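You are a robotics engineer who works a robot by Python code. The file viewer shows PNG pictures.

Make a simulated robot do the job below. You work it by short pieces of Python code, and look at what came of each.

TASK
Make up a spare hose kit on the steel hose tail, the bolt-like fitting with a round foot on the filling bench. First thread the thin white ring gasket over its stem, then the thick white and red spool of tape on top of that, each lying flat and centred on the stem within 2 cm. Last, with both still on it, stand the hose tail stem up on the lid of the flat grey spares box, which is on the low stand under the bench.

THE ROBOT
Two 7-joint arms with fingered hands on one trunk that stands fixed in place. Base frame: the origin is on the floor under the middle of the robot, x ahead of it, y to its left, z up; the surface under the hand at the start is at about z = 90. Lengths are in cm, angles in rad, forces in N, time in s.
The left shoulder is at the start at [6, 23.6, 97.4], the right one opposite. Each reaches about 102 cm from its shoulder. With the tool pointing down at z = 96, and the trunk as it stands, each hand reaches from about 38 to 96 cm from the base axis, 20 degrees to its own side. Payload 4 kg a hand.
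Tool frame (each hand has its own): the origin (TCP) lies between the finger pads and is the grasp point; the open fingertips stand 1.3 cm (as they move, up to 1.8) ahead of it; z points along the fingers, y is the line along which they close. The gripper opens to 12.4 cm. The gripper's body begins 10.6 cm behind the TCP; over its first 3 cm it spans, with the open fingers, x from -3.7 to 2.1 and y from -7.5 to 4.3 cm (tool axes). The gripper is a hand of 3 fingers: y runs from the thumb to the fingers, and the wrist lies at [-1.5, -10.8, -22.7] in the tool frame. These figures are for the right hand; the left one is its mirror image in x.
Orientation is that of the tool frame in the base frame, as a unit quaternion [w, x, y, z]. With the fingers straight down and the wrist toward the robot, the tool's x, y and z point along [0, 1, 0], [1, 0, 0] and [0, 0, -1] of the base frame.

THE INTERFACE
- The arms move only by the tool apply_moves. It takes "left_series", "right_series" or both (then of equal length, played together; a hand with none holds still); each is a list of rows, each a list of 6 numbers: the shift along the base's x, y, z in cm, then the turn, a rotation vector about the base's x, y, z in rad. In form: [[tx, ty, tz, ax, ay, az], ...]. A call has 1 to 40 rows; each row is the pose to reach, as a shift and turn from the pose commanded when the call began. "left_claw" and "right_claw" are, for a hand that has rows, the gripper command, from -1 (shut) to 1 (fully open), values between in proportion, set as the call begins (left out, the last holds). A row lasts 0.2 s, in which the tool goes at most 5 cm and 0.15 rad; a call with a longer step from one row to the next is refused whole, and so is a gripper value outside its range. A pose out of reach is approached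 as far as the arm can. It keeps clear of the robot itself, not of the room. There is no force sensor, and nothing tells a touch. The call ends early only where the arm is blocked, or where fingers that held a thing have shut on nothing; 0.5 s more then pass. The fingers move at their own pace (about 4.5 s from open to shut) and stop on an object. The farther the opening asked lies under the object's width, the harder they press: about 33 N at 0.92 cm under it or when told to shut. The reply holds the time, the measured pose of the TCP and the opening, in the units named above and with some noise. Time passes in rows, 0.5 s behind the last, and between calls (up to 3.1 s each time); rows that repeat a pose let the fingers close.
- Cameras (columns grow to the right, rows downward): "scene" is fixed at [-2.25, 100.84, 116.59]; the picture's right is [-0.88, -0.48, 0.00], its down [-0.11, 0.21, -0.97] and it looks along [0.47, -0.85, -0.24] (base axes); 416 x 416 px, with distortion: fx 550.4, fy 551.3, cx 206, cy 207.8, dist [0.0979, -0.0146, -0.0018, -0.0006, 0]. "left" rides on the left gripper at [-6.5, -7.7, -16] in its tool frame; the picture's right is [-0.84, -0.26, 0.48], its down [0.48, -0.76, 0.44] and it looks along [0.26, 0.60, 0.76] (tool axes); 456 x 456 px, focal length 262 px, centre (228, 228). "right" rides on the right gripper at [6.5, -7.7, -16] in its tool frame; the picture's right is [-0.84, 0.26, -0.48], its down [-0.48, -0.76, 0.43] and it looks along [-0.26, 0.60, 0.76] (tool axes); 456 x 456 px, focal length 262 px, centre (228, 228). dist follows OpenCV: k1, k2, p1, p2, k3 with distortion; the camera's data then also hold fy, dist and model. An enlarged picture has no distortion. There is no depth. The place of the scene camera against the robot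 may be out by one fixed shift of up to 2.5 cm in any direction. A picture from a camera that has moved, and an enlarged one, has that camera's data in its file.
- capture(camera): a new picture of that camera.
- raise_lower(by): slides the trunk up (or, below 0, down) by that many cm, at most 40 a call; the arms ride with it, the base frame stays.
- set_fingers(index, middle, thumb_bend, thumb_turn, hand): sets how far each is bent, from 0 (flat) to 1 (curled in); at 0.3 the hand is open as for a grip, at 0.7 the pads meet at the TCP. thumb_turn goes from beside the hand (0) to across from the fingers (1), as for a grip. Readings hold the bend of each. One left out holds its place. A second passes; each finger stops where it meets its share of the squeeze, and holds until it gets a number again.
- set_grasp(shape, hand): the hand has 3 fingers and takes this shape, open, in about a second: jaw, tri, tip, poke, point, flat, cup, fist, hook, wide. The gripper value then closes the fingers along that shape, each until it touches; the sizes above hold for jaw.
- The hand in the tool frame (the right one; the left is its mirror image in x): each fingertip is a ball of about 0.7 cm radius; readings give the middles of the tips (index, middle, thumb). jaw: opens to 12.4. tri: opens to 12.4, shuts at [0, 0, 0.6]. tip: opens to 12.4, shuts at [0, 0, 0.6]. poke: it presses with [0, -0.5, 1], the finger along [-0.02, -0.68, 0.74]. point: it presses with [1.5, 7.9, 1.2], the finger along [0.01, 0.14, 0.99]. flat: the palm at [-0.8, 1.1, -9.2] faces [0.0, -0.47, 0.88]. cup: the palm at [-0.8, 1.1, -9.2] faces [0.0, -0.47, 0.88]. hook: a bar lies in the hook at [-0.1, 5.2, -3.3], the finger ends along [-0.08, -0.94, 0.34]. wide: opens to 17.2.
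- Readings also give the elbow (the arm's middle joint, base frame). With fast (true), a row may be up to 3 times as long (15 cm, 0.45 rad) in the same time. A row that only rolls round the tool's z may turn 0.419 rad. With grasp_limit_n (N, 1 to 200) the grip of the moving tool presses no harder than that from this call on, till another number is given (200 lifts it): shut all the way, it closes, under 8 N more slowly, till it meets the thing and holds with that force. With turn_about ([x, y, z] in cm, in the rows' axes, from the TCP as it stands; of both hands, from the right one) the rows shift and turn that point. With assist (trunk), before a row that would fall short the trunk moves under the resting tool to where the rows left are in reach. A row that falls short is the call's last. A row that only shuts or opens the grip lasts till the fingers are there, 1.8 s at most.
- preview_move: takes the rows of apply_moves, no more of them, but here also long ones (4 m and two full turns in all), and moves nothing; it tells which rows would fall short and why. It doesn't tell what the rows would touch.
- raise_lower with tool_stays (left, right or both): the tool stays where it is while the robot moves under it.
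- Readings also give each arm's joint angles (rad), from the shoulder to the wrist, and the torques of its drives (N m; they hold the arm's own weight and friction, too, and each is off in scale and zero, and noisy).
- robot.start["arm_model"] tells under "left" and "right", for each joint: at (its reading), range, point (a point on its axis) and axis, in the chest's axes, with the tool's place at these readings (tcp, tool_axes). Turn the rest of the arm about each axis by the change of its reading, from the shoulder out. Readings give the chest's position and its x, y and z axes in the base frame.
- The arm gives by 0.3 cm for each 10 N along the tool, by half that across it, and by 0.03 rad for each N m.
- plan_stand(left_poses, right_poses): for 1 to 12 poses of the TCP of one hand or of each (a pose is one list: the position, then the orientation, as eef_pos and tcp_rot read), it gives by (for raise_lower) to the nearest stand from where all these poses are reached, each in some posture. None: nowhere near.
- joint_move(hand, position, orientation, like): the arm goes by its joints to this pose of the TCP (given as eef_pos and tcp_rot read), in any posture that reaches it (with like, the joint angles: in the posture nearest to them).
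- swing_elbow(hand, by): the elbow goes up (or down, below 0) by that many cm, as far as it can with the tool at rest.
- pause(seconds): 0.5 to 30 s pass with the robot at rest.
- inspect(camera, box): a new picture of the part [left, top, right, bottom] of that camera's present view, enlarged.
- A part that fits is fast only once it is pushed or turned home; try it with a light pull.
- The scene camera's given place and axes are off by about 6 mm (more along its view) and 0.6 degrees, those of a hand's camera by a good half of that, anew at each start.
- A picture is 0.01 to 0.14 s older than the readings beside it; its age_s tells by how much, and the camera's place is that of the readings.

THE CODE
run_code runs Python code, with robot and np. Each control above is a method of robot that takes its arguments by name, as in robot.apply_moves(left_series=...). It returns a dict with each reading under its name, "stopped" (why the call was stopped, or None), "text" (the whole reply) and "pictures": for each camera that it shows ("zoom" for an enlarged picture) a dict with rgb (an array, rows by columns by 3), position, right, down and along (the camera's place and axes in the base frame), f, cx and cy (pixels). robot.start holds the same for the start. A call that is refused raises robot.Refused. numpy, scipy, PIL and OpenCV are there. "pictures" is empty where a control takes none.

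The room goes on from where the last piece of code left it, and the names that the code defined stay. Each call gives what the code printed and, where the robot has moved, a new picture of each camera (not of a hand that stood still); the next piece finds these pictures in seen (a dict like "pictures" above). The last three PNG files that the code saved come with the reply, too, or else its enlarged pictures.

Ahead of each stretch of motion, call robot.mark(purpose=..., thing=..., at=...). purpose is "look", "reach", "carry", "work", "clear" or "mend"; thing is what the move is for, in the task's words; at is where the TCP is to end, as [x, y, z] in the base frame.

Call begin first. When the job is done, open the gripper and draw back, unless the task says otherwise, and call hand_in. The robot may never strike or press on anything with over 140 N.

Request:
begin()

```text
The code runs in /workdir/runs/start0.
t: 0.0
left_eef_pos: [65.46, 22.5, 116.02]
left_tcp_rot: [0.0, 0.707, 0.707, -0.001]
left_gripper_width: 12.33
left_shape: jaw
left_bend: [0.3, 0.3, 0.3, 0.98]
left_fingertips: [[-0.83, 6.86, 0.48], [0.91, 6.94, 0.51], [0.04, -6.91, 0.31]]
left_joint angles: [-0.234, 0.237, 0.051, 1.401, -0.555, 0.988, 0.349]
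left_joint torques: [-5.99, -14.43, 3.52, -8.56, -0.06, -0.7, 0.07]
left_elbow: [18.65, 33.77, 133.81]
right_eef_pos: [54.6, -37.09, 111.7]
right_tcp_rot: [-0.001, 0.708, 0.707, 0.001]
right_gripper_width: 12.38
right_shape: jaw
right_bend: [0.3, 0.3, 0.3, 0.98]
right_fingertips: [[0.78, 6.94, 0.47], [-0.83, 6.94, 0.55], [0.02, -6.81, 0.22]]
right_joint angles: [0.126, -0.093, 0.08, 1.77, -0.339, 0.808, -0.01]
right_joint torques: [-1.92, -10.06, 4.65, -8.61, -0.04, -0.81, 0.09]
right_elbow: [6.01, -36.97, 135.27]
trunk travel left (down, up): [-33.7, 25.3]
chest position: [0.14, -0.02, 97.34]
chest axes: [[1.0, 0.0, -0.0015], [0.0, 1.0, 0.0003], [0.0015, -0.0003, 1.0]]
at 0 s; pictures: scene, right, left
```

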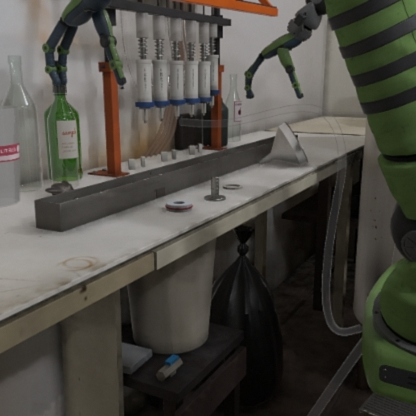

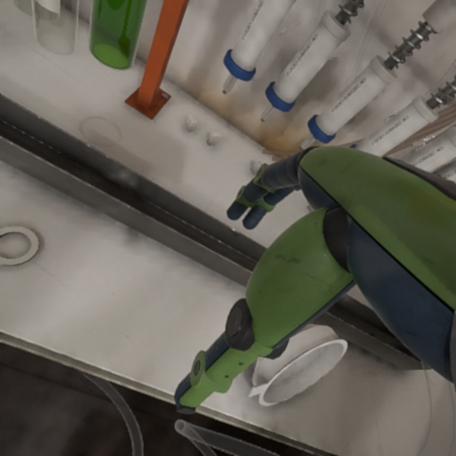

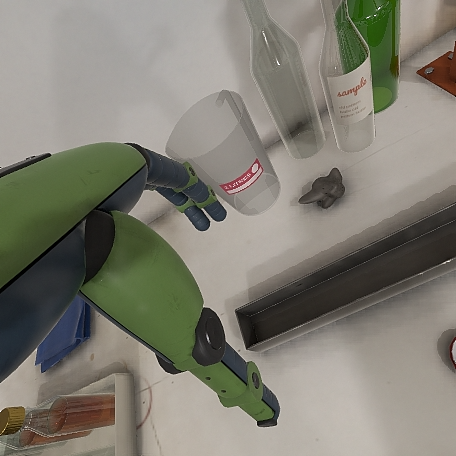

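```python
from PIL import Image
import json
print(robot.start.keys())
print(json.dumps(robot.start['arm_model'],default=lambda o:np.array(o).tolist()))
for k,p in robot.start['pictures'].items():
    print(k,{a:(b if a!='rgb' else b.shape) for a,b in p.items()})
z1=robot.inspect(camera='scene',box=[155,155,255,235])['pictures']['zoom']
z2=robot.inspect(camera='scene',box=[100,290,260,416])['pictures']['zoom']
z3=robot.inspect(camera='scene',box=[0,0,416,416])['pictures']['zoom']
print({a:(b if a!='rgb' else b.shape) for a,b in z1.items()})
```

```text
dict_keys(['stopped', 'text', 't', 'left_eef_pos', 'left_tcp_rot', 'left_gripper_width', 'left_shape', 'left_bend', 'left_fingertips', 'left_joint angles', 'left_joint torques', 'left_elbow', 'right_eef_pos', 'right_tcp_rot', 'right_gripper_width', 'right_shape', 'right_bend', 'right_fingertips', 'right_joint angles', 'right_joint torques', 'right_elbow', 'trunk travel left (down, up)', 'chest position', 'chest axes', 'pictures', 'arm_model'])
{"left": {"at": [-0.23422, 0.23684, 0.05009, 1.40202, -0.55501, 0.98716, 0.34924], "range": [[-2.25147, 2.25147], [-1.46608, 2.05949], [-2.56563, 2.56563], [0.03491, 2.56563], [-2.86234, 2.86234], [-2.00713, 2.00713], [-3.00197, 3.00197]], "point": [[5.88, 17.68, -16.13], [5.86, 23.58, 0.03], [8.56, 26.95, 11.15], [18.54, 33.49, 36.6], [30.19, 31.41, 40.69], [54.38, 24.2, 41.54], [58.6, 24.19, 35.96]], "axis": [[-0.0014, 0.3431, 0.9393], [0.2326, 0.9136, -0.3334], [-0.2268, -0.2824, -0.9321], [0.2796, 0.8979, -0.3401], [-0.9578, 0.2856, -0.0336], [0.2729, 0.9397, 0.2062], [-0.6033, 0.0002, 0.7975]], "slides": [false, false, false, false, false, false, false], "tcp": [65.18, 22.68, 18.89], "tool_axes": [[0.0, 1.0, -0.0003], [1.0, 0.0, 0.0019], [0.0019, -0.0003, -1.0]]}, "right": {"at":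 [0.12531, -0.09303, 0.08046, 1.77064, -0.33772, 0.80826, -0.0103], "range": [[-2.25147, 2.25147], [-1.46608, 2.05949], [-2.56563, 2.56563], [0.03491, 2.56563], [-2.86234, 2.86234], [-2.00713, 2.00713], [-3.00197, 3.00197]], "point": [[5.88, -17.64, -16.12], [5.86, -23.53, 0.04], [4.74, -27.47, 11.25], [6.04, -36.95, 37.67], [18.27, -38.36, 39.98], [43.36, -38.52, 37.09], [47.58, -38.52, 31.51]], "axis": [[0.0014, 0.3427, -0.9395], [0.1246, 0.9321, 0.3402], [-0.0936, -0.3303, 0.9393], [0.0449, 0.941, 0.3354], [0.9934, -0.0065, -0.1146], [0.0073, 1.0, 0.0065], [0.6034, 0.0008, -0.7974]], "slides": [false, false, false, false, false, false, false], "tcp": [54.16, -37.0, 14.44], "tool_axes": [[-0.0008, 1.0, 0.0004], [1.0, 0.0008, 0.002], [0.002, 0.0004, -1.0]]}}
scene {'position': array([ -2.25, 100.84, 116.59]), 'right': array([-0.8768, -0.4808,  0.    ]), 'down': array([-0.1143,  0.2085, -0.9713]), 'along': array([ 0.467 , -0.8517, -0.2378]), 'f': 550.4, 'cx': 206.0, 'cy': 207.8, 'fy': 551.3, 'dist': array([ 0.0979, -0.0146, -0.0018, -0.0006,  0.    ]), 'model': 'radial', 'age_s': 0.078, 'rgb': (416, 416, 3)}
right {'position': array([ 46.84, -30.59, 127.71]), 'right': array([ 0.2574, -0.8376,  0.4819]), 'down': array([-0.7594, -0.4838, -0.4352]), 'along': array([ 0.5976, -0.254 , -0.7605]), 'f': 262.5, 'cx': 228.0, 'cy': 228.0, 'age_s': 0.031, 'rgb': (456, 456, 3)}
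left {'position': array([ 57.69,  16.04, 132.1 ]), 'right': array([-0.2563, -0.8378, -0.4821]), 'down': array([-0.7603,  0.4827, -0.4345]), 'along': array([ 0.5969,  0.2552, -0.7607]), 'f': 262.5, 'cx': 228.0, 'cy': 228.0, 'age_s': 0.027, 'rgb': (456, 456, 3)}
{'position': array([ -2.25, 100.84, 116.59]), 'right': array([-0.8768, -0.4808,  0.    ]), 'down': array([-0.1143,  0.2085, -0.9713]), 'along': array([ 0.467 , -0.8517, -0.2378]), 'f': 2291.4, 'cx': 212.1, 'cy': 260.9, 'age_s': 0.078, 'rgb': (416, 416, 3)}
at 0 s; pictures: 002_zoom.png, 003_zoom.png, 004_zoom.png
```

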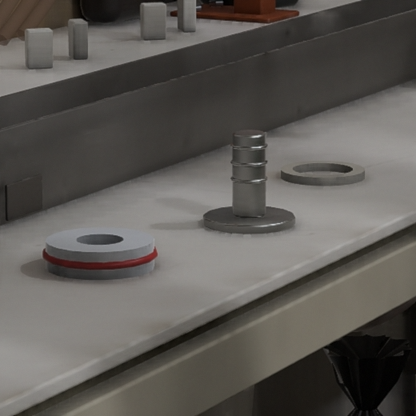

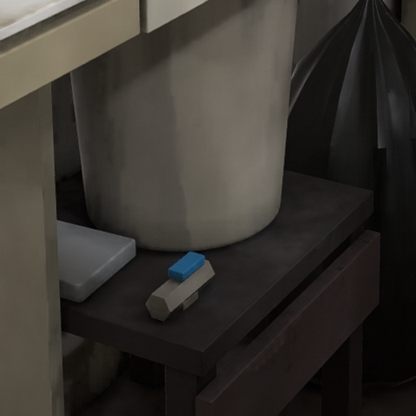

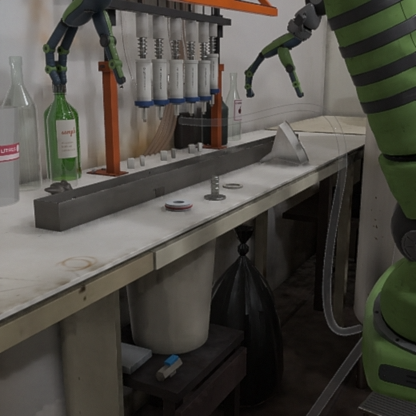

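```python
import cv2
from scipy.spatial.transform import Rotation as Rot
np.set_printoptions(precision=2,suppress=True)
def ray(p,u,v):
    if 'dist' in p and p.get('dist') is not None:
        K=np.array([[p['f'],0,p['cx']],[0,p.get('fy',p['f']),p['cy']],[0,0,1]])
        x,y=cv2.undistortPoints(np.array([[[u,v]]],float),K,np.array(p['dist']))[0,0]
    else:
        x,y=(u-p['cx'])/p['f'],(v-p['cy'])/p['f']
    d=x*np.array(p['right'])+y*np.array(p['down'])+np.array(p['along'])
    return np.array(p['position'],float),d/np.linalg.norm(d)
def onz(p,u,v,z):
    o,d=ray(p,u,v); return o+d*(z-o[2])/d[2]
def onax(p,u,v,ax,val):
    o,d=ray(p,u,v); return o+d*(val-o[ax])/d[ax]
def proj(p,X):
    X=np.array(X,float)-p['position']
    z=X@p['along']
    x,y=X@p['right']/z,X@p['down']/z
    if 'dist' in p and p.get('dist') is not None:
        k1,k2,p1,p2,k3=p['dist'];r2=x*x+y*y;s=1+k1*r2+k2*r2*r2
        x,y=x*s+2*p1*x*y+p2*(r2+2*x*x),y*s+p1*(r2+2*y*y)+2*p2*x*y
    return np.stack([p['cx']+p['f']*x,p['cy']+p.get('fy',p['f'])*y],-1)
def tri(*obs):
    A=np.zeros((3,3));b=np.zeros(3);rs=[ray(*o) for o in obs]
    for o,d in rs:
        M=np.eye(3)-np.outer(d,d);A+=M;b+=M@o
    X=np.linalg.solve(A,b)
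    return X,[float(np.linalg.norm(np.cross(X-o,d))) for o,d in rs]
def save(p,name,s=2,gamma=1.0):
    a=p['rgb'] if isinstance(p,dict) else p
    a=(255*(a/255.)**gamma).astype(np.uint8)
    Image.fromarray(a).resize((int(a.shape[1]*s),int(a.shape[0]*s)),Image.BICUBIC).save(name)
def zoom(cam,box):
    return robot.inspect(camera=cam,box=[int(b) for b in box])['pictures']['zoom']
S0=robot.start['pictures']
zr=zoom('right',[0,205,80,285]); save(zr,'a.png')
zs=zoom('scene',[190,160,250,220]); save(zs,'b.png')
zt=zoom('scene',[150,175,210,235]); save(zt,'c.png')
for n,(u,v) in dict(spool=(100,262),tail=(249,222),gask=(322,176)).items(): print(n,onz(z1,u,v,90))
print(onz(S0['right'],12,246,90))
print(tri((z1,322,170),(S0['right'],12,245)))
```

```text
spool [54.65  8.43 90.  ]
tail [52.4  -2.85 90.  ]
gask [ 54.3  -15.43  90.  ]
[ 57.44 -17.82  90.  ]
(array([ 56.62, -18.18,  90.  ]), [0.9532104490611002, 0.9532104490610999])
at 0 s; pictures: a.png, b.png, c.png
```

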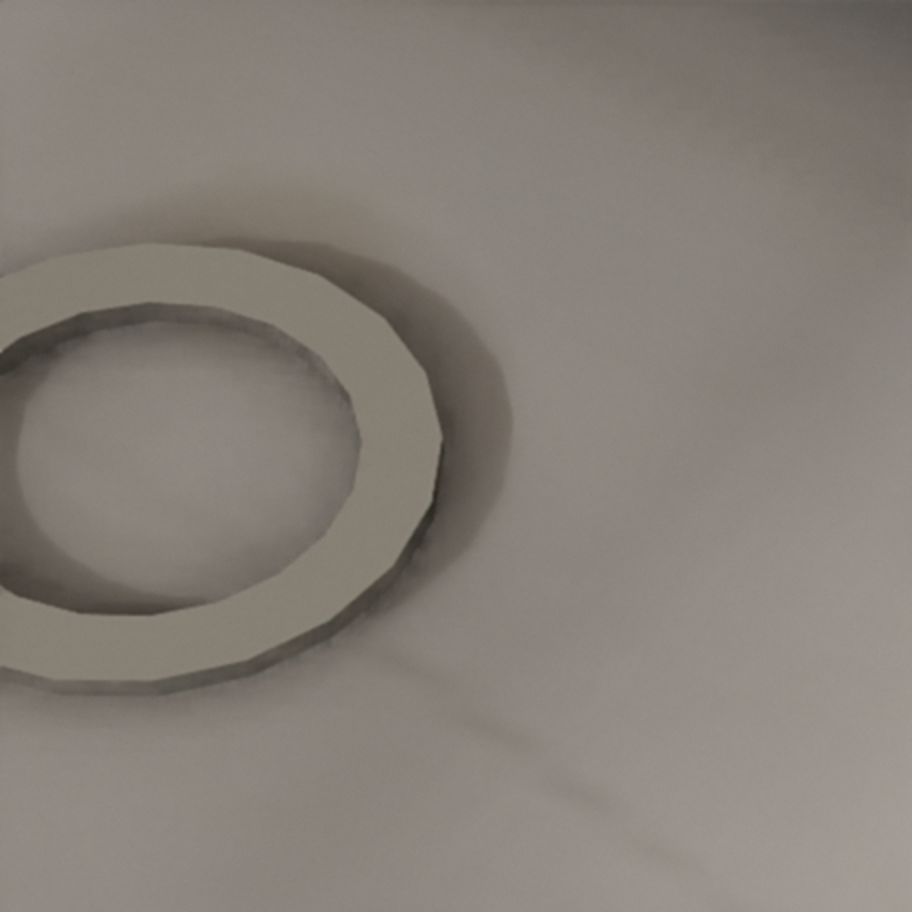

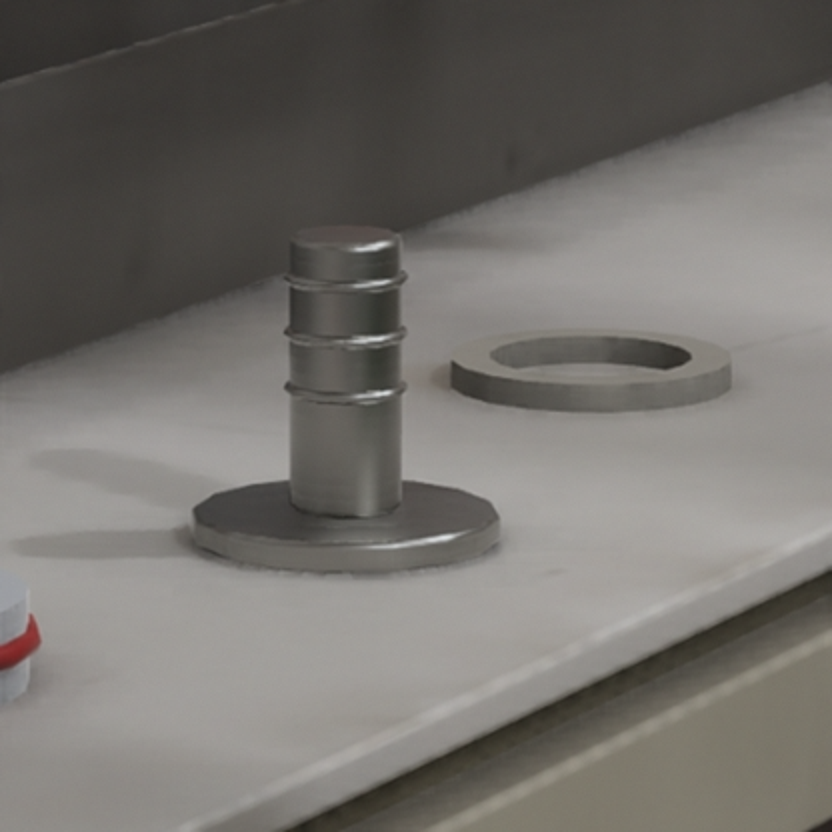

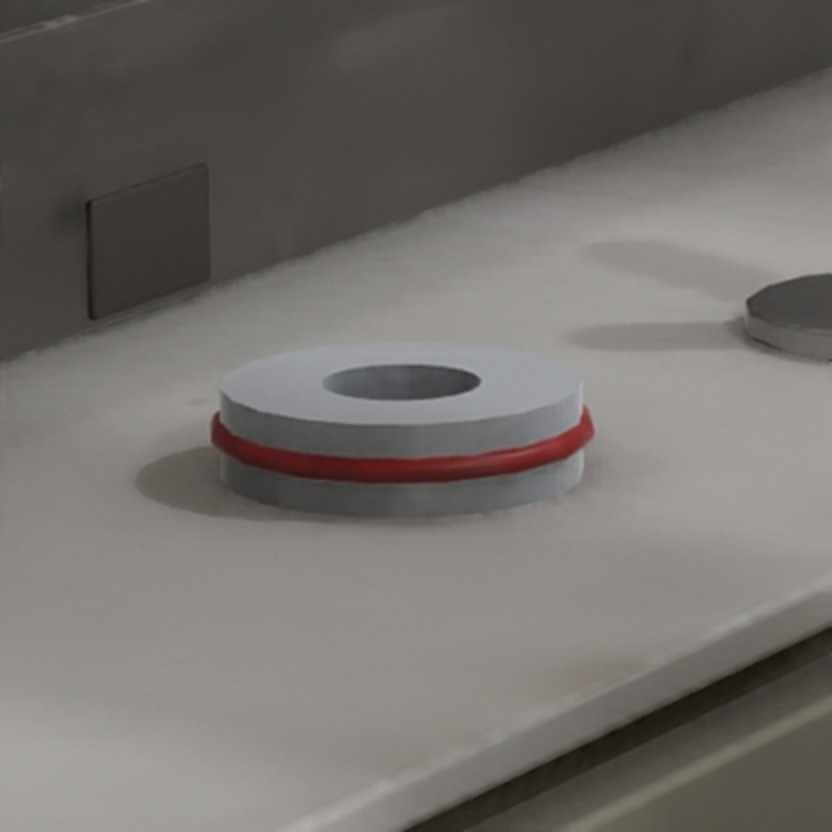

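```python
def qR(q): return Rot.from_quat([q[1],q[2],q[3],q[0]])
def Rq(R):
    q=R.as_quat(); return [q[3],q[0],q[1],q[2]]
st=robot.start
zl=zoom('scene',[35,20,135,120]); zr2=zoom('scene',[225,30,315,120])
def draw(p,pts,name,s=2,gamma=0.7,lines=()):
    a=(255*(p['rgb']/255.)**gamma).astype(np.uint8)
    a=cv2.resize(a,None,fx=s,fy=s,interpolation=cv2.INTER_CUBIC)
    for X in pts:
        u=(proj(p,X)+0.5)*s-0.5
        cv2.drawMarker(a,(int(round(u[0])),int(round(u[1]))),(255,0,0),cv2.MARKER_CROSS,10,1)
    for L in lines:
        u=(proj(p,np.array(L))+0.5)*s-0.5
        cv2.polylines(a,[np.round(u*16).astype(np.int32)],False,(255,255,0),1,cv2.LINE_AA,4)
    Image.fromarray(a).save(name)
def tips(r,h): return qR(r[h+'_tcp_rot']).apply(r[h+'_fingertips'])+r[h+'_eef_pos']
draw(zl,tips(st,'left'),'a.png');draw(zr2,tips(st,'right'),'b.png')
zu=zoom('scene',[50,216,290,416]); save(zu,'c.png',2.4,0.55)
```

```text
at 0 s; pictures: a.png, b.png, c.png
```

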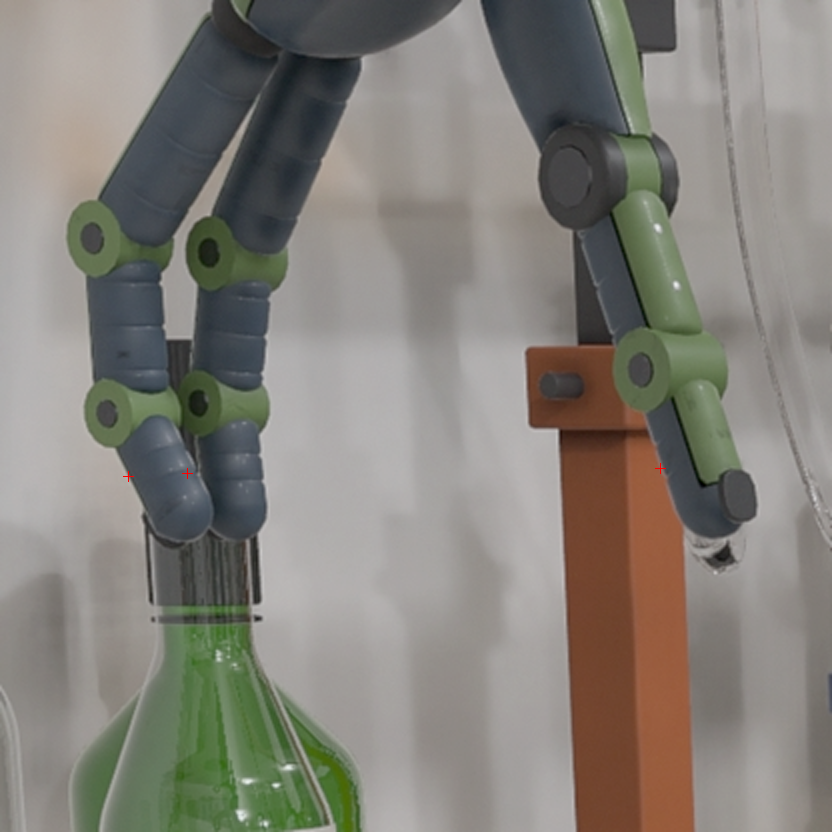

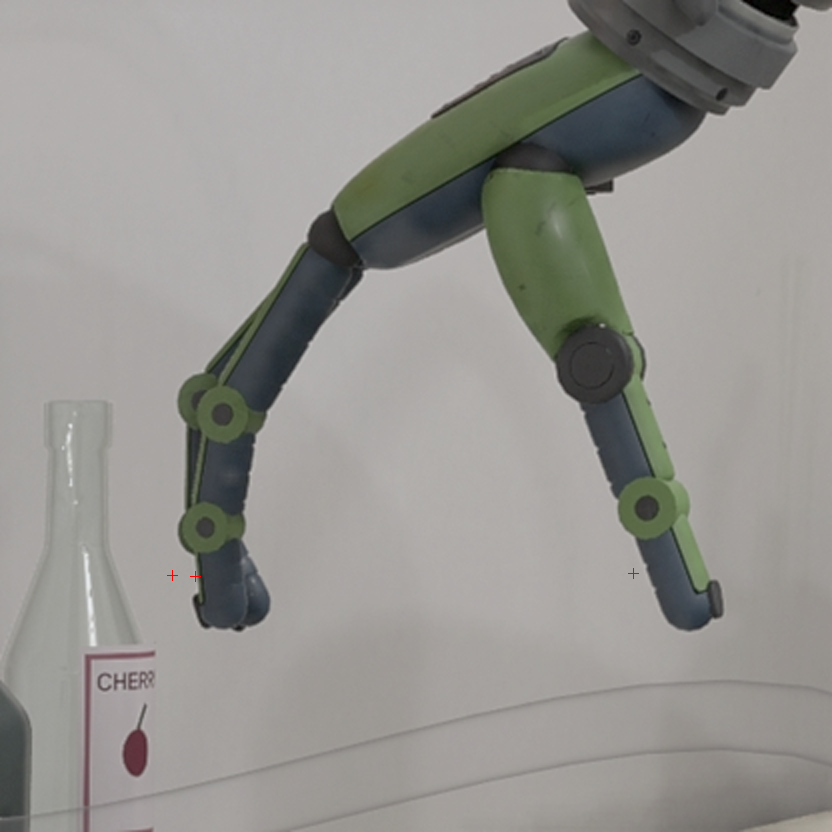

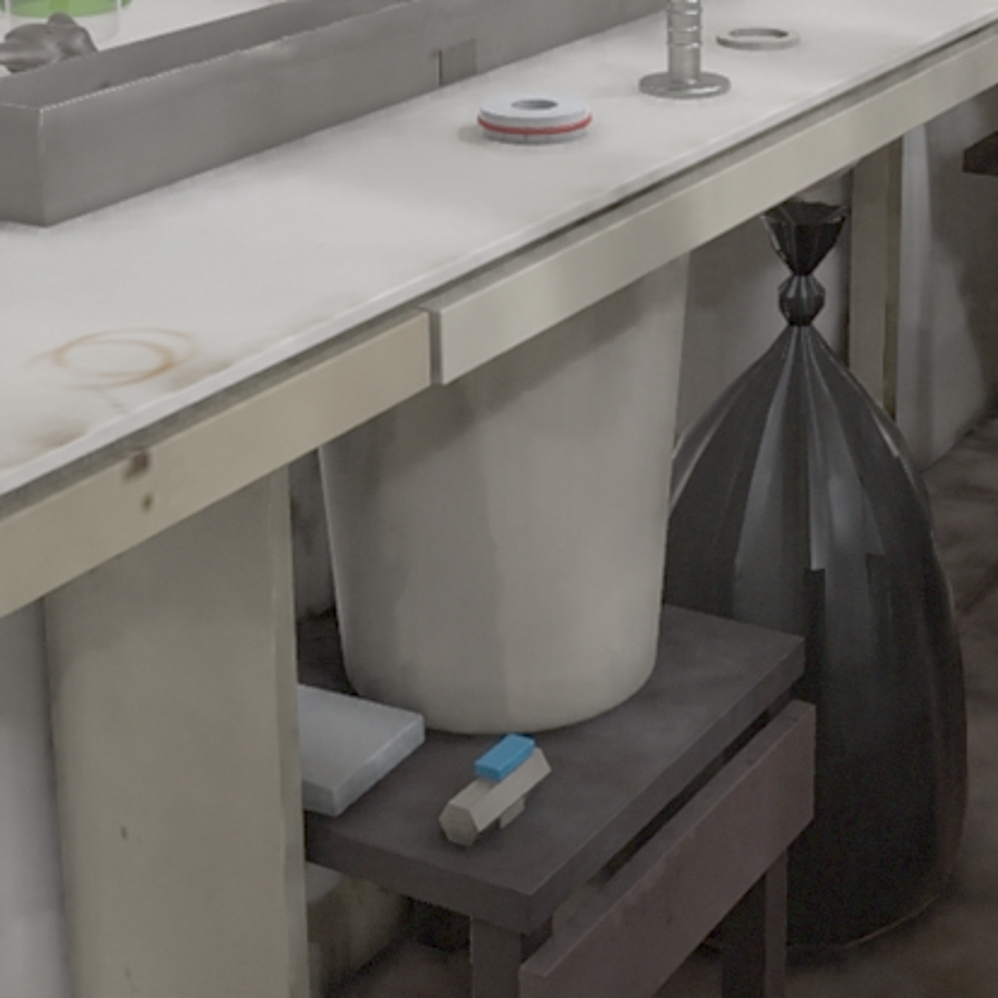

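```python
for z in (45,50,55,60,65):
    print(z,[onz(zu,u/2.4,v/2.4,z) for u,v in [(530,896),(803,637),(335,817),(424,741),(505,670)]])
print('edge',[onz(zu,u/2.4,v/2.4,90) for u,v in [(0,480),(430,280),(900,55),(45,226),(600,32)]])
zrf=zoom('right',[210,165,290,245]); zrt=zoom('right',[150,350,230,430])
draw(zrf,tips(st,'right'),'a.png',1.5);draw(zrt,tips(st,'right'),'b.png',1.5)
zlf=zoom('left',[165,165,245,245]); zlt=zoom('left',[225,365,305,445])
draw(zlf,tips(st,'left'),'c1.png',1.5);draw(zlt,tips(st,'left'),'c2.png',1.5)
def hcat(names,out):
    Image.fromarray(np.hstack([np.array(Image.open(n)) for n in names])).save(out)
hcat(['a.png','b.png'],'r.png');hcat(['c1.png','c2.png'],'l.png')
save(S0['right'],'r0.png',2,0.7)
```

```text
45 [array([58.02,  4.4 , 45.  ]), array([ 58.16, -31.54,  45.  ]), array([72.39,  2.87, 45.  ]), array([72.86, -7.11, 45.  ]), array([ 73.49, -17.61,  45.  ])]
50 [array([53.81, 11.14, 50.  ]), array([ 53.94, -22.29,  50.  ]), array([67.17,  9.72, 50.  ]), array([67.62,  0.43, 50.  ]), array([68.2 , -9.33, 50.  ])]
55 [array([49.6 , 17.88, 55.  ]), array([ 49.72, -13.05,  55.  ]), array([61.96, 16.56, 55.  ]), array([62.37,  7.97, 55.  ]), array([62.91, -1.06, 55.  ])]
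60 [array([45.39, 24.61, 60.  ]), array([45.5, -3.8, 60. ]), array([56.75, 23.4 , 60.  ]), array([57.13, 15.51, 60.  ]), array([57.62,  7.21, 60.  ])]
65 [array([41.18, 31.35, 65.  ]), array([41.28,  5.44, 65.  ]), array([51.54, 30.24, 65.  ]), array([51.88, 23.05, 65.  ]), array([52.33, 15.48, 65.  ])]
edge [array([45.56, 53.8 , 90.  ]), array([45.38, 31.22, 90.  ]), array([ 45.66, -15.74,  90.  ]), array([63.43, 32.72, 90.  ]), array([ 63.49, -13.32,  90.  ])]
at 0 s; pictures: r.png, l.png, r0.png
```

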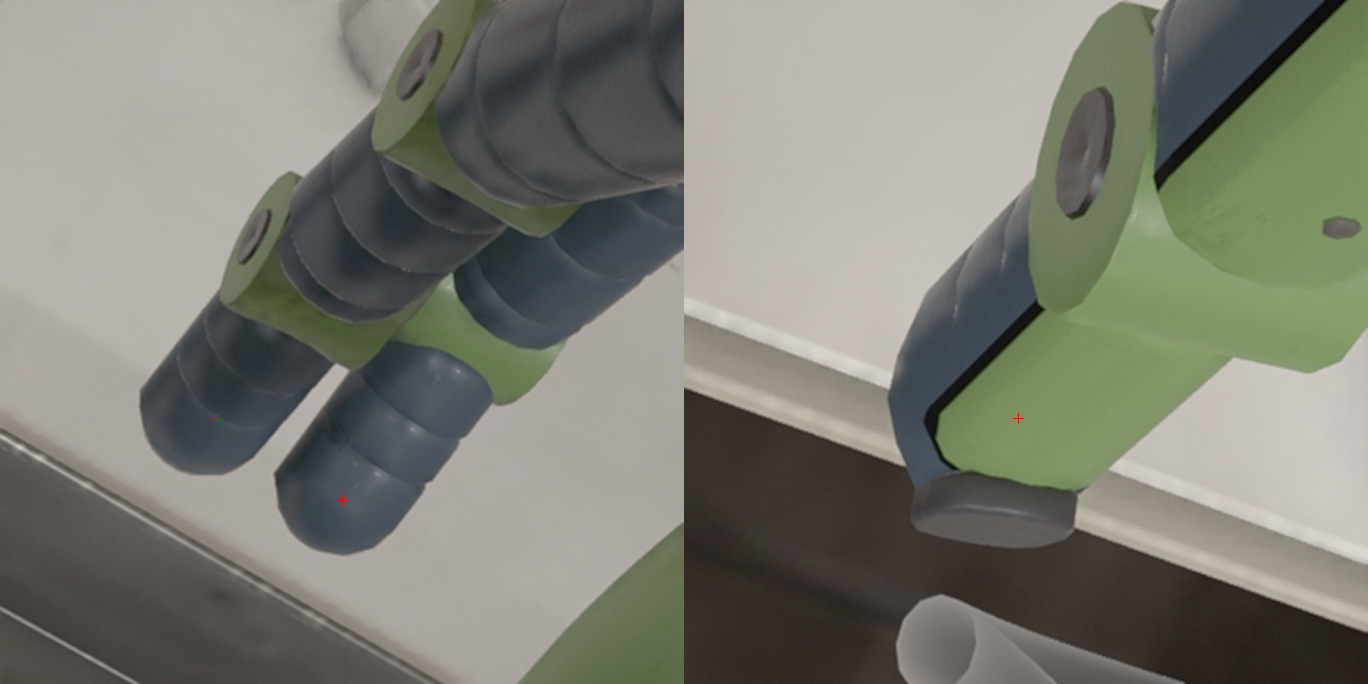

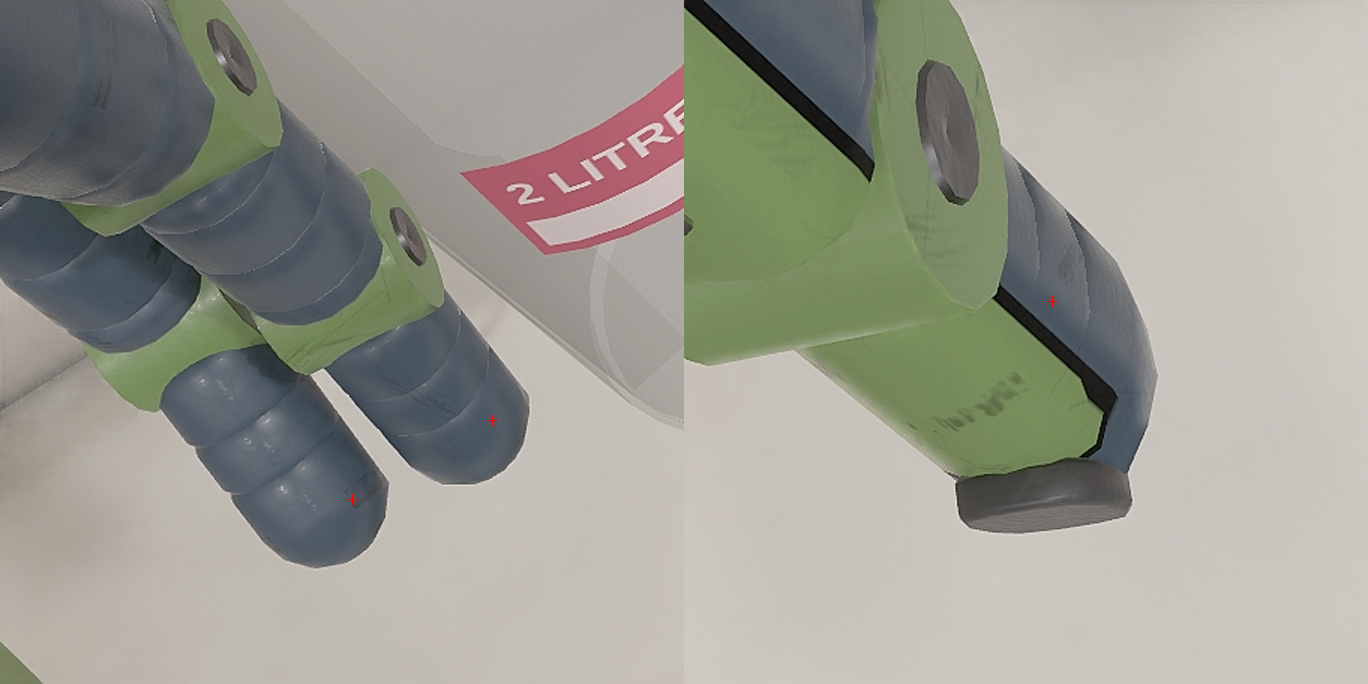

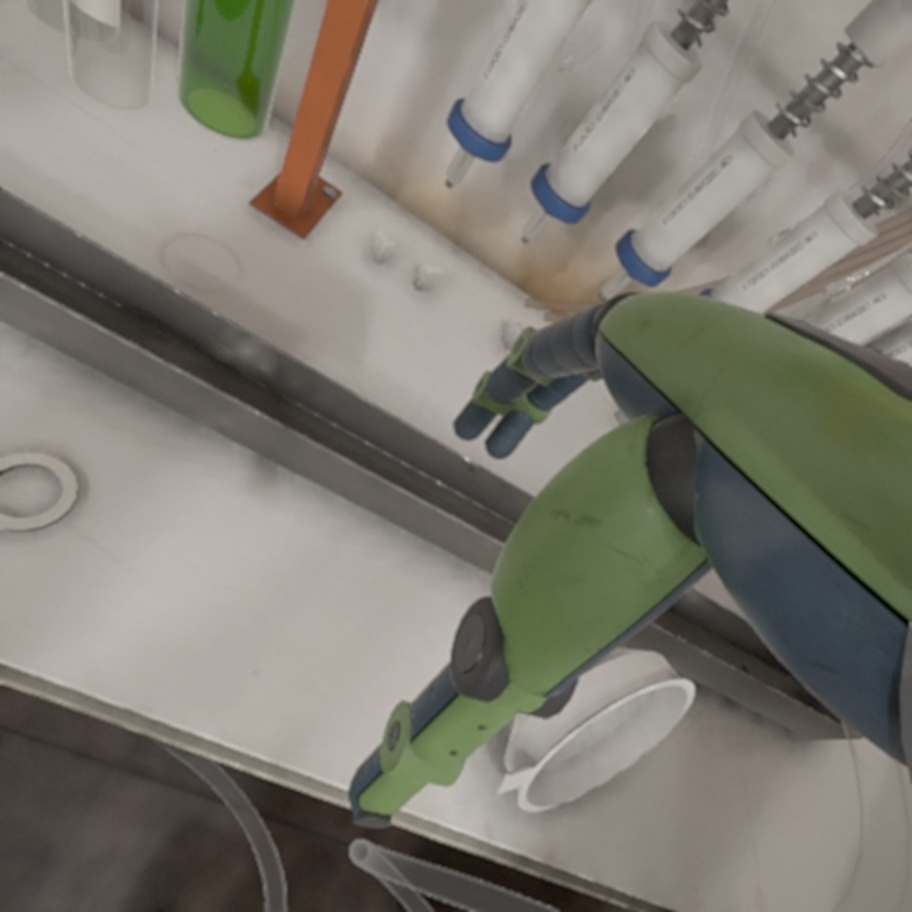

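```python
zA=zoom('scene',[20,180,90,250]); zB=zoom('left',[220,290,300,370])
save(zA,'a.png',912/416,0.7);save(zB,'b.png',2,0.7);hcat(['a.png','b.png'],'o1.png')
zC=zoom('scene',[130,85,240,195]); zD=zoom('right',[110,20,290,200])
save(zC,'a.png',912/416,0.7);save(zD,'b.png',2,0.7);hcat(['a.png','b.png'],'o2.png')
Image.open('o1.png').save('o1.png');Image.open('o2.png').save('o2.png')
save(S0['left'],'l0.png',2,0.7)
```

```text
at 0 s; pictures: o1.png, o2.png, l0.png
```

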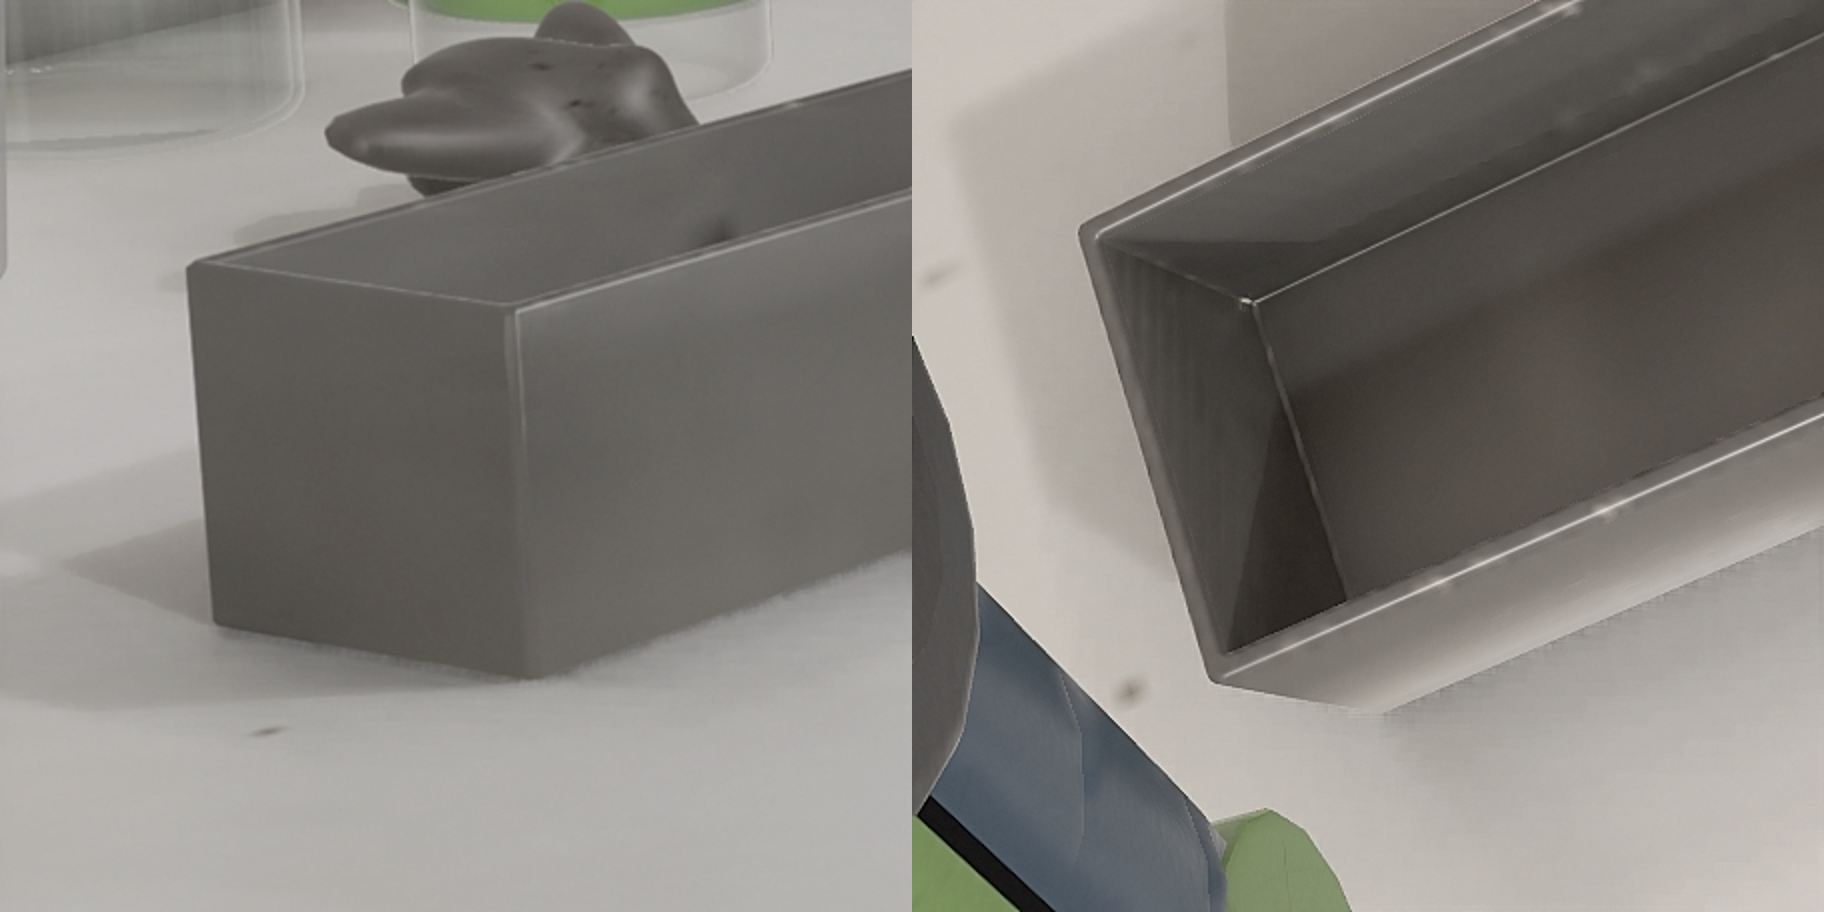

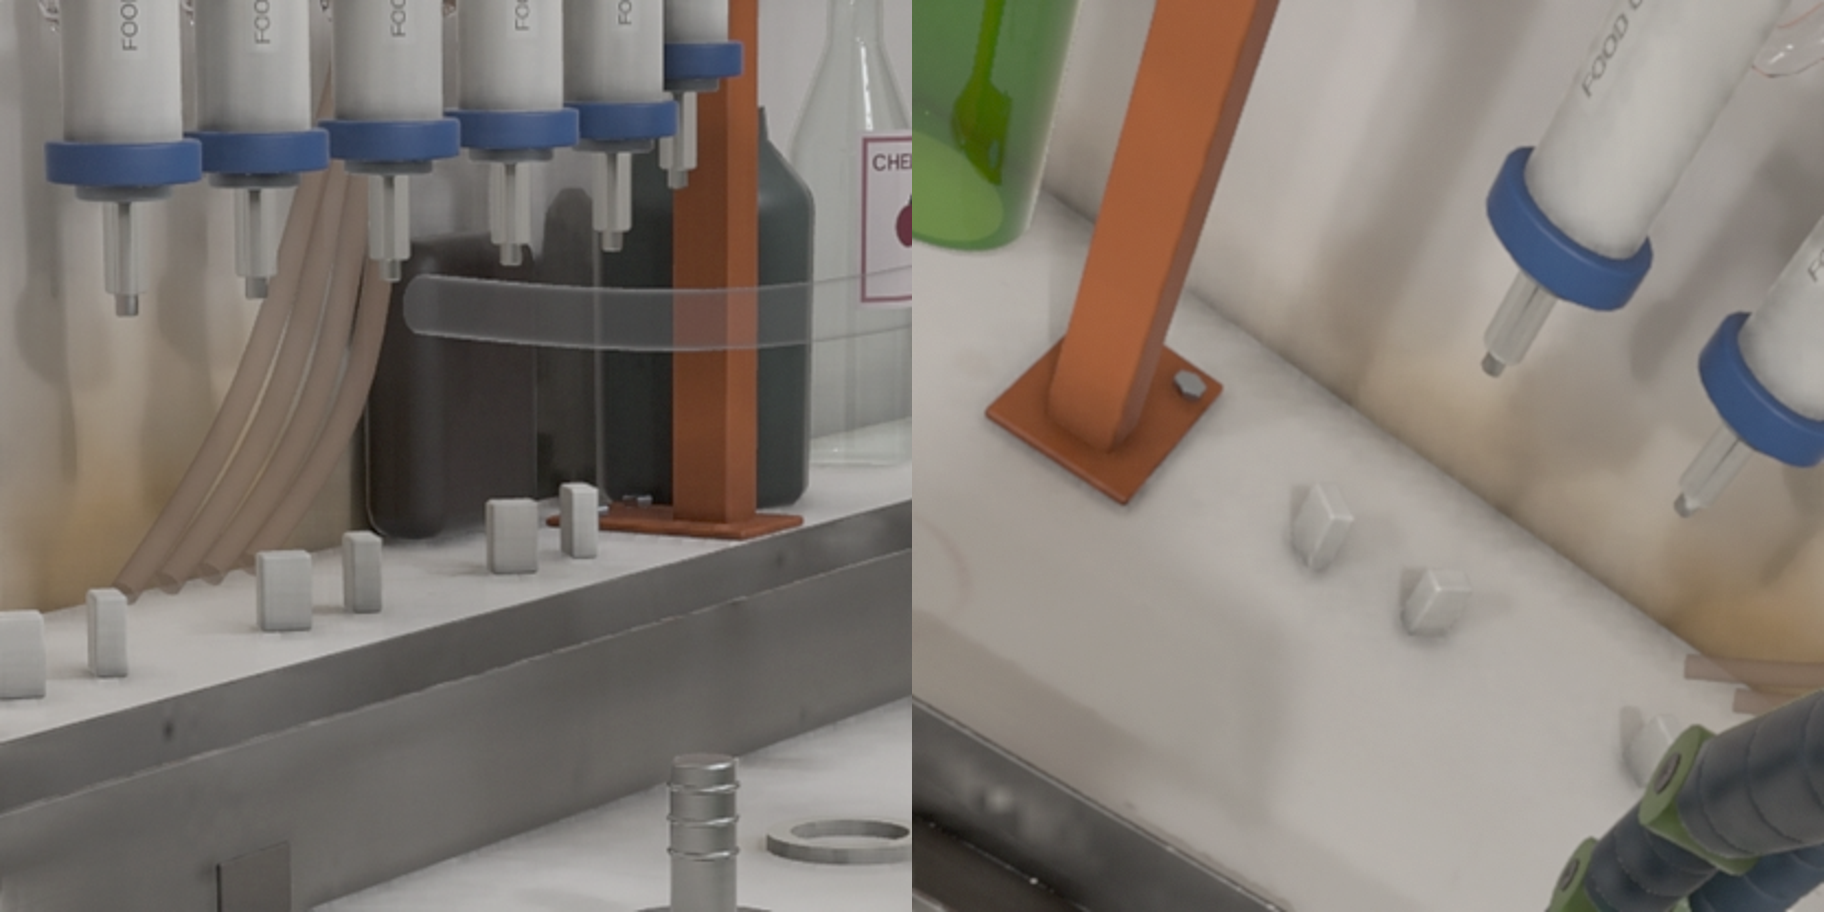

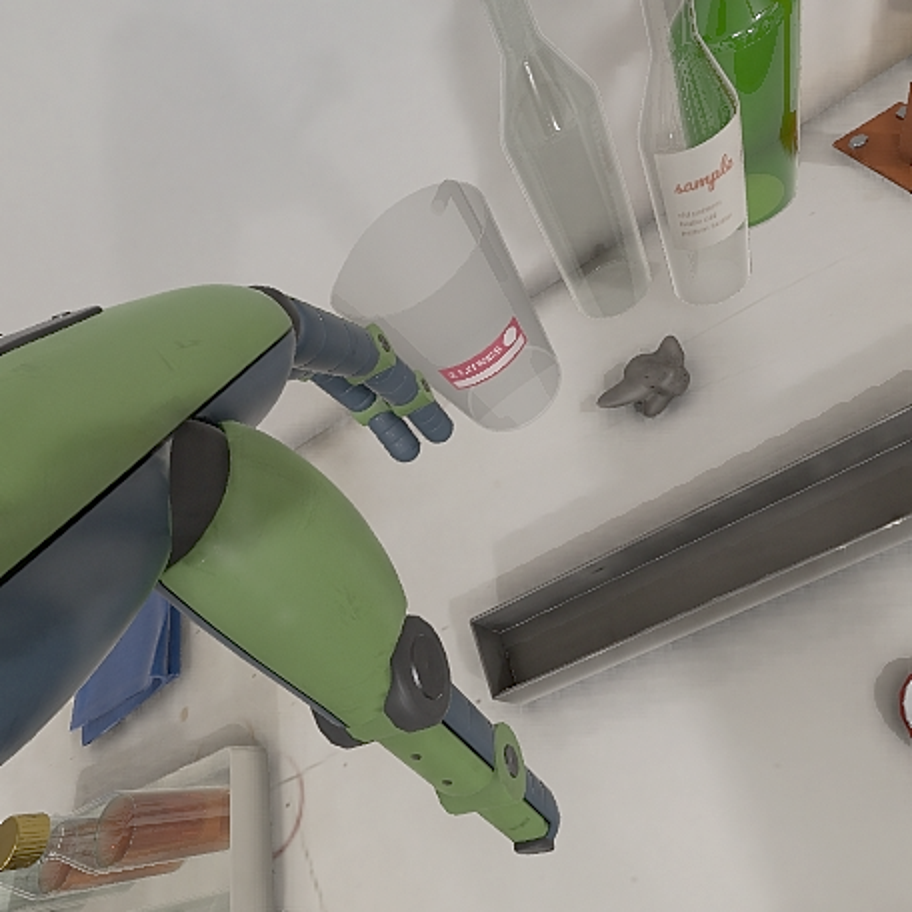

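```python
from scipy.optimize import least_squares
OBS=[]  # (cam,pic,u,v,point name or xyz,sigma in native px)
def ob(cam,p,u,v,s,pt,sig=0.5): OBS.append((cam,p,(u+0.5)/s-0.5,(v+0.5)/s-0.5,pt,sig))
CAL={c:np.zeros(6) for c in('scene','left','right')}
def cor(cam,p,c=None):
    c=CAL[cam] if c is None else c
    M=np.array([p['right'],p['down'],p['along']]).T
    M2=M@Rot.from_rotvec(c[3:]).as_matrix()
    q=dict(p);q['position']=np.array(p['position'])+M@c[:3];q['right'],q['down'],q['along']=M2.T
    return q
tl,tr=tips(st,'left'),tips(st,'right')
ob('scene',zl,238,511,2,tl[0]);ob('scene',zl,182,512,2,tl[1]);ob('scene',zl,711,506,2,tl[2])
ob('scene',zr2,224,605,2,tr[0]);ob('scene',zr2,247,606,2,tr[1]);ob('scene',zr2,689,604,2,tr[2])
ob('right',zrf,208,408,1.5,tr[0],.8);ob('right',zrf,344,486,1.5,tr[1],.8)
ob('left',zlf,460,416,1.5,tl[0],.8);ob('left',zlf,318,498,1.5,tl[1],.8)
k=912/416
for n,a,b in [('t1',(187,265),(1078,227)),('t2',(513,313),(1211,684)),('t3',(530,681),(1377,716)),('spot',(267,732),(1130,691))]:
    ob('scene',zA,*a,k,n);ob('left',zB,b[0]-912,b[1],2,n)
for n,a,b in [('n1',(127,314),(1491,370)),('n2',(257,296),(1683,510)),('b2',(106,593),(1445,580))]:
    ob('scene',zC,*a,k,n);ob('right',zD,b[0]-912,b[1],2,n)
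ob('scene',zs,591,355,2,'gask');ob('right',zr,137,459,2,'gask')
ZREL={'t3':0,'spot':0,'gask':0.5}
def BA(verbose=True):
    names=sorted({o[4] for o in OBS if isinstance(o[4],str)})
    x0=[CAL['scene'],CAL['left'],CAL['right'],[90.]]
    for n in names:
        oo=[(cor(o[0],o[1]),o[2],o[3]) for o in OBS if isinstance(o[4],str) and o[4]==n]
        x0.append(tri(*oo)[0] if len(oo)>1 else onz(*oo[0],90+ZREL.get(n,0)))
    x0=np.concatenate(x0)
    def res(x):
        C=dict(scene=x[:6],left=x[6:12],right=x[12:18]);P={n:x[19+3*i:22+3*i] for i,n in enumerate(names)}
        r=[]
        for cam,p,u,v,pt,sig in OBS:
            X=P[pt] if isinstance(pt,str) else pt
            r+=list((proj(cor(cam,p,C[cam]),X)-[u,v])*(550 if cam=='scene' else 262.5)/p['f']/sig)
        r+=list(C['scene']/[1.4,1.4,1.4,.008,.008,.008])
        for c in('left','right'): r+=list(C[c]/[.25,.25,.3,.005,.005,.005])
        r+=[(P[n][2]-x[18]-h)/0.05 for n,h in ZREL.items() if n in P]
        r.append((x[18]-90)/0.6)
        return np.array(r)
    s=least_squares(res,x0,x_scale='jac');x=s.x
    sd=np.sqrt(np.diag(np.linalg.inv(s.jac.T@s.jac)))
    CAL.update(scene=x[:6],left=x[6:12],right=x[12:18])
    P={n:x[19+3*i:22+3*i] for i,n in enumerate(names)}
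    if verbose:
        for c in CAL: print(c,CAL[c][:3],np.degrees(CAL[c][3:]))
        print('bench',x[18],sd[18],'cost',s.cost,'max',np.abs(s.fun).max(),np.argmax(np.abs(s.fun))//2)
        for i,n in enumerate(names): print(n,P[n],sd[19+3*i:22+3*i])
    return P,x[18]
ob('scene',zs,345,238,2,'stem');ZREL['stem']=4.85
ob('scene',zs,346,510,2,'foot');ZREL['foot']=0.45
ob('scene',zt,402,382,2,'spool');ZREL['spool']=1.4
P,ZB=BA()
```

```text
scene [-0.58 -1.04  0.46] [-0.05 -0.31 -0.17]
left [0.29 0.04 0.18] [0.04 0.05 0.1 ]
right [ 0.02  0.18 -0.18] [ 0.11  0.05 -0.14]
bench 90.10622089963523 0.12168037981576 cost 5.279922666792215 max 1.1436052070247558 32
b2 [ 94.17 -32.81  92.97] [0.26 0.21 0.21]
foot [55.09 -5.25 90.56] [0.32 0.59 0.13]
gask [ 57.14 -18.04  90.61] [0.14 0.19 0.12]
n1 [ 91.18 -30.25 103.26] [0.23 0.17 0.17]
n2 [ 91.19 -38.36 103.29] [0.27 0.19 0.18]
spool [56.98  6.87 91.51] [0.32 0.51 0.13]
spot [67.51 34.73 90.1 ] [0.15 0.14 0.13]
stem [55.25 -5.47 94.96] [0.38 0.71 0.13]
t1 [71.94 31.34 95.2 ] [0.13 0.12 0.13]
t2 [66.   31.33 95.22] [0.13 0.13 0.13]
t3 [66.01 31.33 90.1 ] [0.15 0.14 0.13]
at 0 s; pictures: none, as the robot has not moved
```

```python
from scipy.spatial.transform import Slerp
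from scipy.ndimage import gaussian_filter1d
DOWN=Rot.from_matrix(np.array([[0,1,0],[1,0,0],[0,0,-1.]]).T)
CMD={h:(np.array(st[h+'_eef_pos'],float),DOWN) for h in('left','right')}
LAST=st
def claw(w): return float(np.clip(2*w/12.4-1,-1,1))
def path(h,wps,n=None,v=3.0,w=0.11,blend=2.0,start=None):
    p0,R0=start or CMD[h]
    Ps=[p0];Rs=[R0]
    for q in wps:
        if isinstance(q,tuple): Ps.append(np.array(q[0],float));Rs.append(q[1])
        else: Ps.append(np.array(q,float));Rs.append(Rs[-1])
    d=[max(np.linalg.norm(Ps[i+1]-Ps[i]),(Rs[i+1]*Rs[i].inv()).magnitude()*v/w,1e-4) for i in range(len(Ps)-1)]
    s=np.r_[0,np.cumsum(d)];N=600;ss=np.linspace(0,s[-1],N)
    X=np.array([np.interp(ss,s,np.array(Ps)[:,i]) for i in range(3)]).T
    RV=(Slerp(s,Rot.concatenate(Rs))(np.clip(ss,0,s[-1]))*R0.inv()).as_rotvec()
    Y=np.hstack([X-p0,RV])
    if len(Ps)>2 and blend>0:
        E=np.vstack([2*Y[0]-Y[:0:-1],Y,2*Y[-1]-Y[-2::-1]])
        Y=gaussian_filter1d(E,min(blend/s[-1]*N,N/5),axis=0)[N-1:2*N-1]
    if n is None: n=int(min(40,max(2,np.ceil(s[-1]/v*1.3))))
    t=(np.arange(n)+0.5)/n;sp=np.minimum(1,np.minimum(t,1-t)/0.25+0.1);u=np.cumsum(sp)/sp.sum()
    rows=np.array([np.interp(u*s[-1],ss,Y[:,i]) for i in range(6)]).T
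    return rows,(Ps[-1],Rs[-1])
def show(r,h):
    print('t',r['t'],'stopped',r['stopped'])
    e=np.array(r[h+'_eef_pos'])
    print(h,'pos',e,'err',e-CMD[h][0],'roterr deg',np.degrees((qR(r[h+'_tcp_rot'])*CMD[h][1].inv()).as_rotvec()),'w',r[h+'_gripper_width'])
    print(' tips tool',r[h+'_fingertips'],'\n tips base',tips(r,h).round(2).tolist())
    print(' q',r[h+'_joint angles'],'tau',r[h+'_joint torques'],'elbow',r[h+'_elbow'],'chest',r['chest position'])
def go(left=None,right=None,lw=None,rw=None,n=None,v=3.0,w=0.11,blend=2.0,**kw):
    global LAST
    W={h:x for h,x in(('left',left),('right',right)) if x is not None}
    if n is None: n=max(len(path(h,x,None,v,w,blend)[0]) for h,x in W.items())
    args={};ends={}
    for h,x in W.items():
        rows,ends[h]=path(h,x,n,v,w,blend);args[h+'_series']=rows.tolist()
    if lw is not None: args['left_claw']=claw(lw)
    if rw is not None: args['right_claw']=claw(rw)
    r=robot.apply_moves(**args,**kw);LAST=r
    for h in W: CMD[h]=ends[h];show(r,h)
    if r['stopped']: print(r['text'])
    return r
G=P['gask']
tgt=[G[0],G[1],95.0]
robot.mark(purpose='reach',thing='thin white ring gasket',at=[G[0],G[1],91.7])
r=go(right=[[G[0]-0.2,G[1]-1.5,100],tgt],rw=6.6)
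```

```text
t 3.2 stopped None
right pos [ 56.93 -18.04  95.03] err [-0.21  0.    0.03] roterr deg [ 0.16  0.   -0.08] w 6.65
 tips tool [[0.73, 3.94, 0.51], [-0.85, 3.92, 0.55], [-0.04, -4.09, 0.61]] 
 tips base [[60.87, -17.31, 94.52], [60.85, -18.89, 94.48], [52.84, -18.07, 94.42]]
 q [-0.059, 0.171, 0.222, 2.1, -1.084, 0.543, 1.018] tau [-3.24, -12.58, 4.74, -7.9, -0.31, -0.53, 0.03] elbow [16.47, -35.38, 134.3] chest [0.16, 0.01, 97.34]
at 3 s; pictures: scene, right
```

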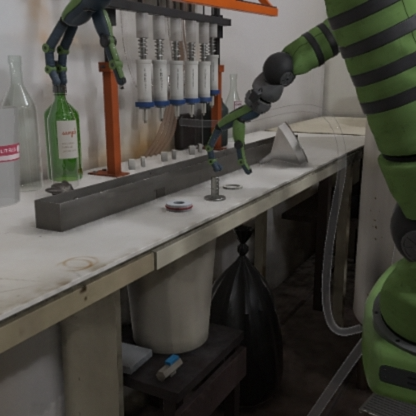

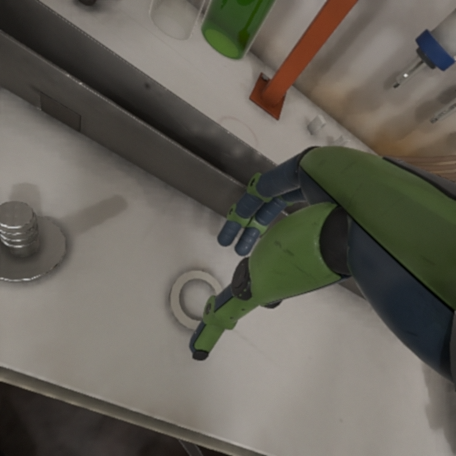

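```python
r1=r;S1=seen
g1=zoom('right',[155,255,245,345]);h1=zoom('right',[0,195,90,285]);s1=zoom('scene',[195,140,260,205])
def circ(c,rad,z=None,R=None):
    a=np.linspace(0,2*np.pi,73);X=np.c_[rad*np.cos(a),rad*np.sin(a),0*a]
    if R is not None: X=R.apply(X)
    c=np.array(c,float).copy()
    if z is not None: c=np.array([c[0],c[1],z])
    return X+c
draw(cor('right',g1),[G],'a.png',lines=[circ(G,2.5),circ(G,1.8)])
draw(cor('right',h1),[P['stem']],'b.png',lines=[circ(P['stem'],.9),circ(P['foot'],2.45)])
draw(cor('scene',s1),tips(r1,'right'),'c.png')
```

```text
at 3 s; pictures: a.png, b.png, c.png
```

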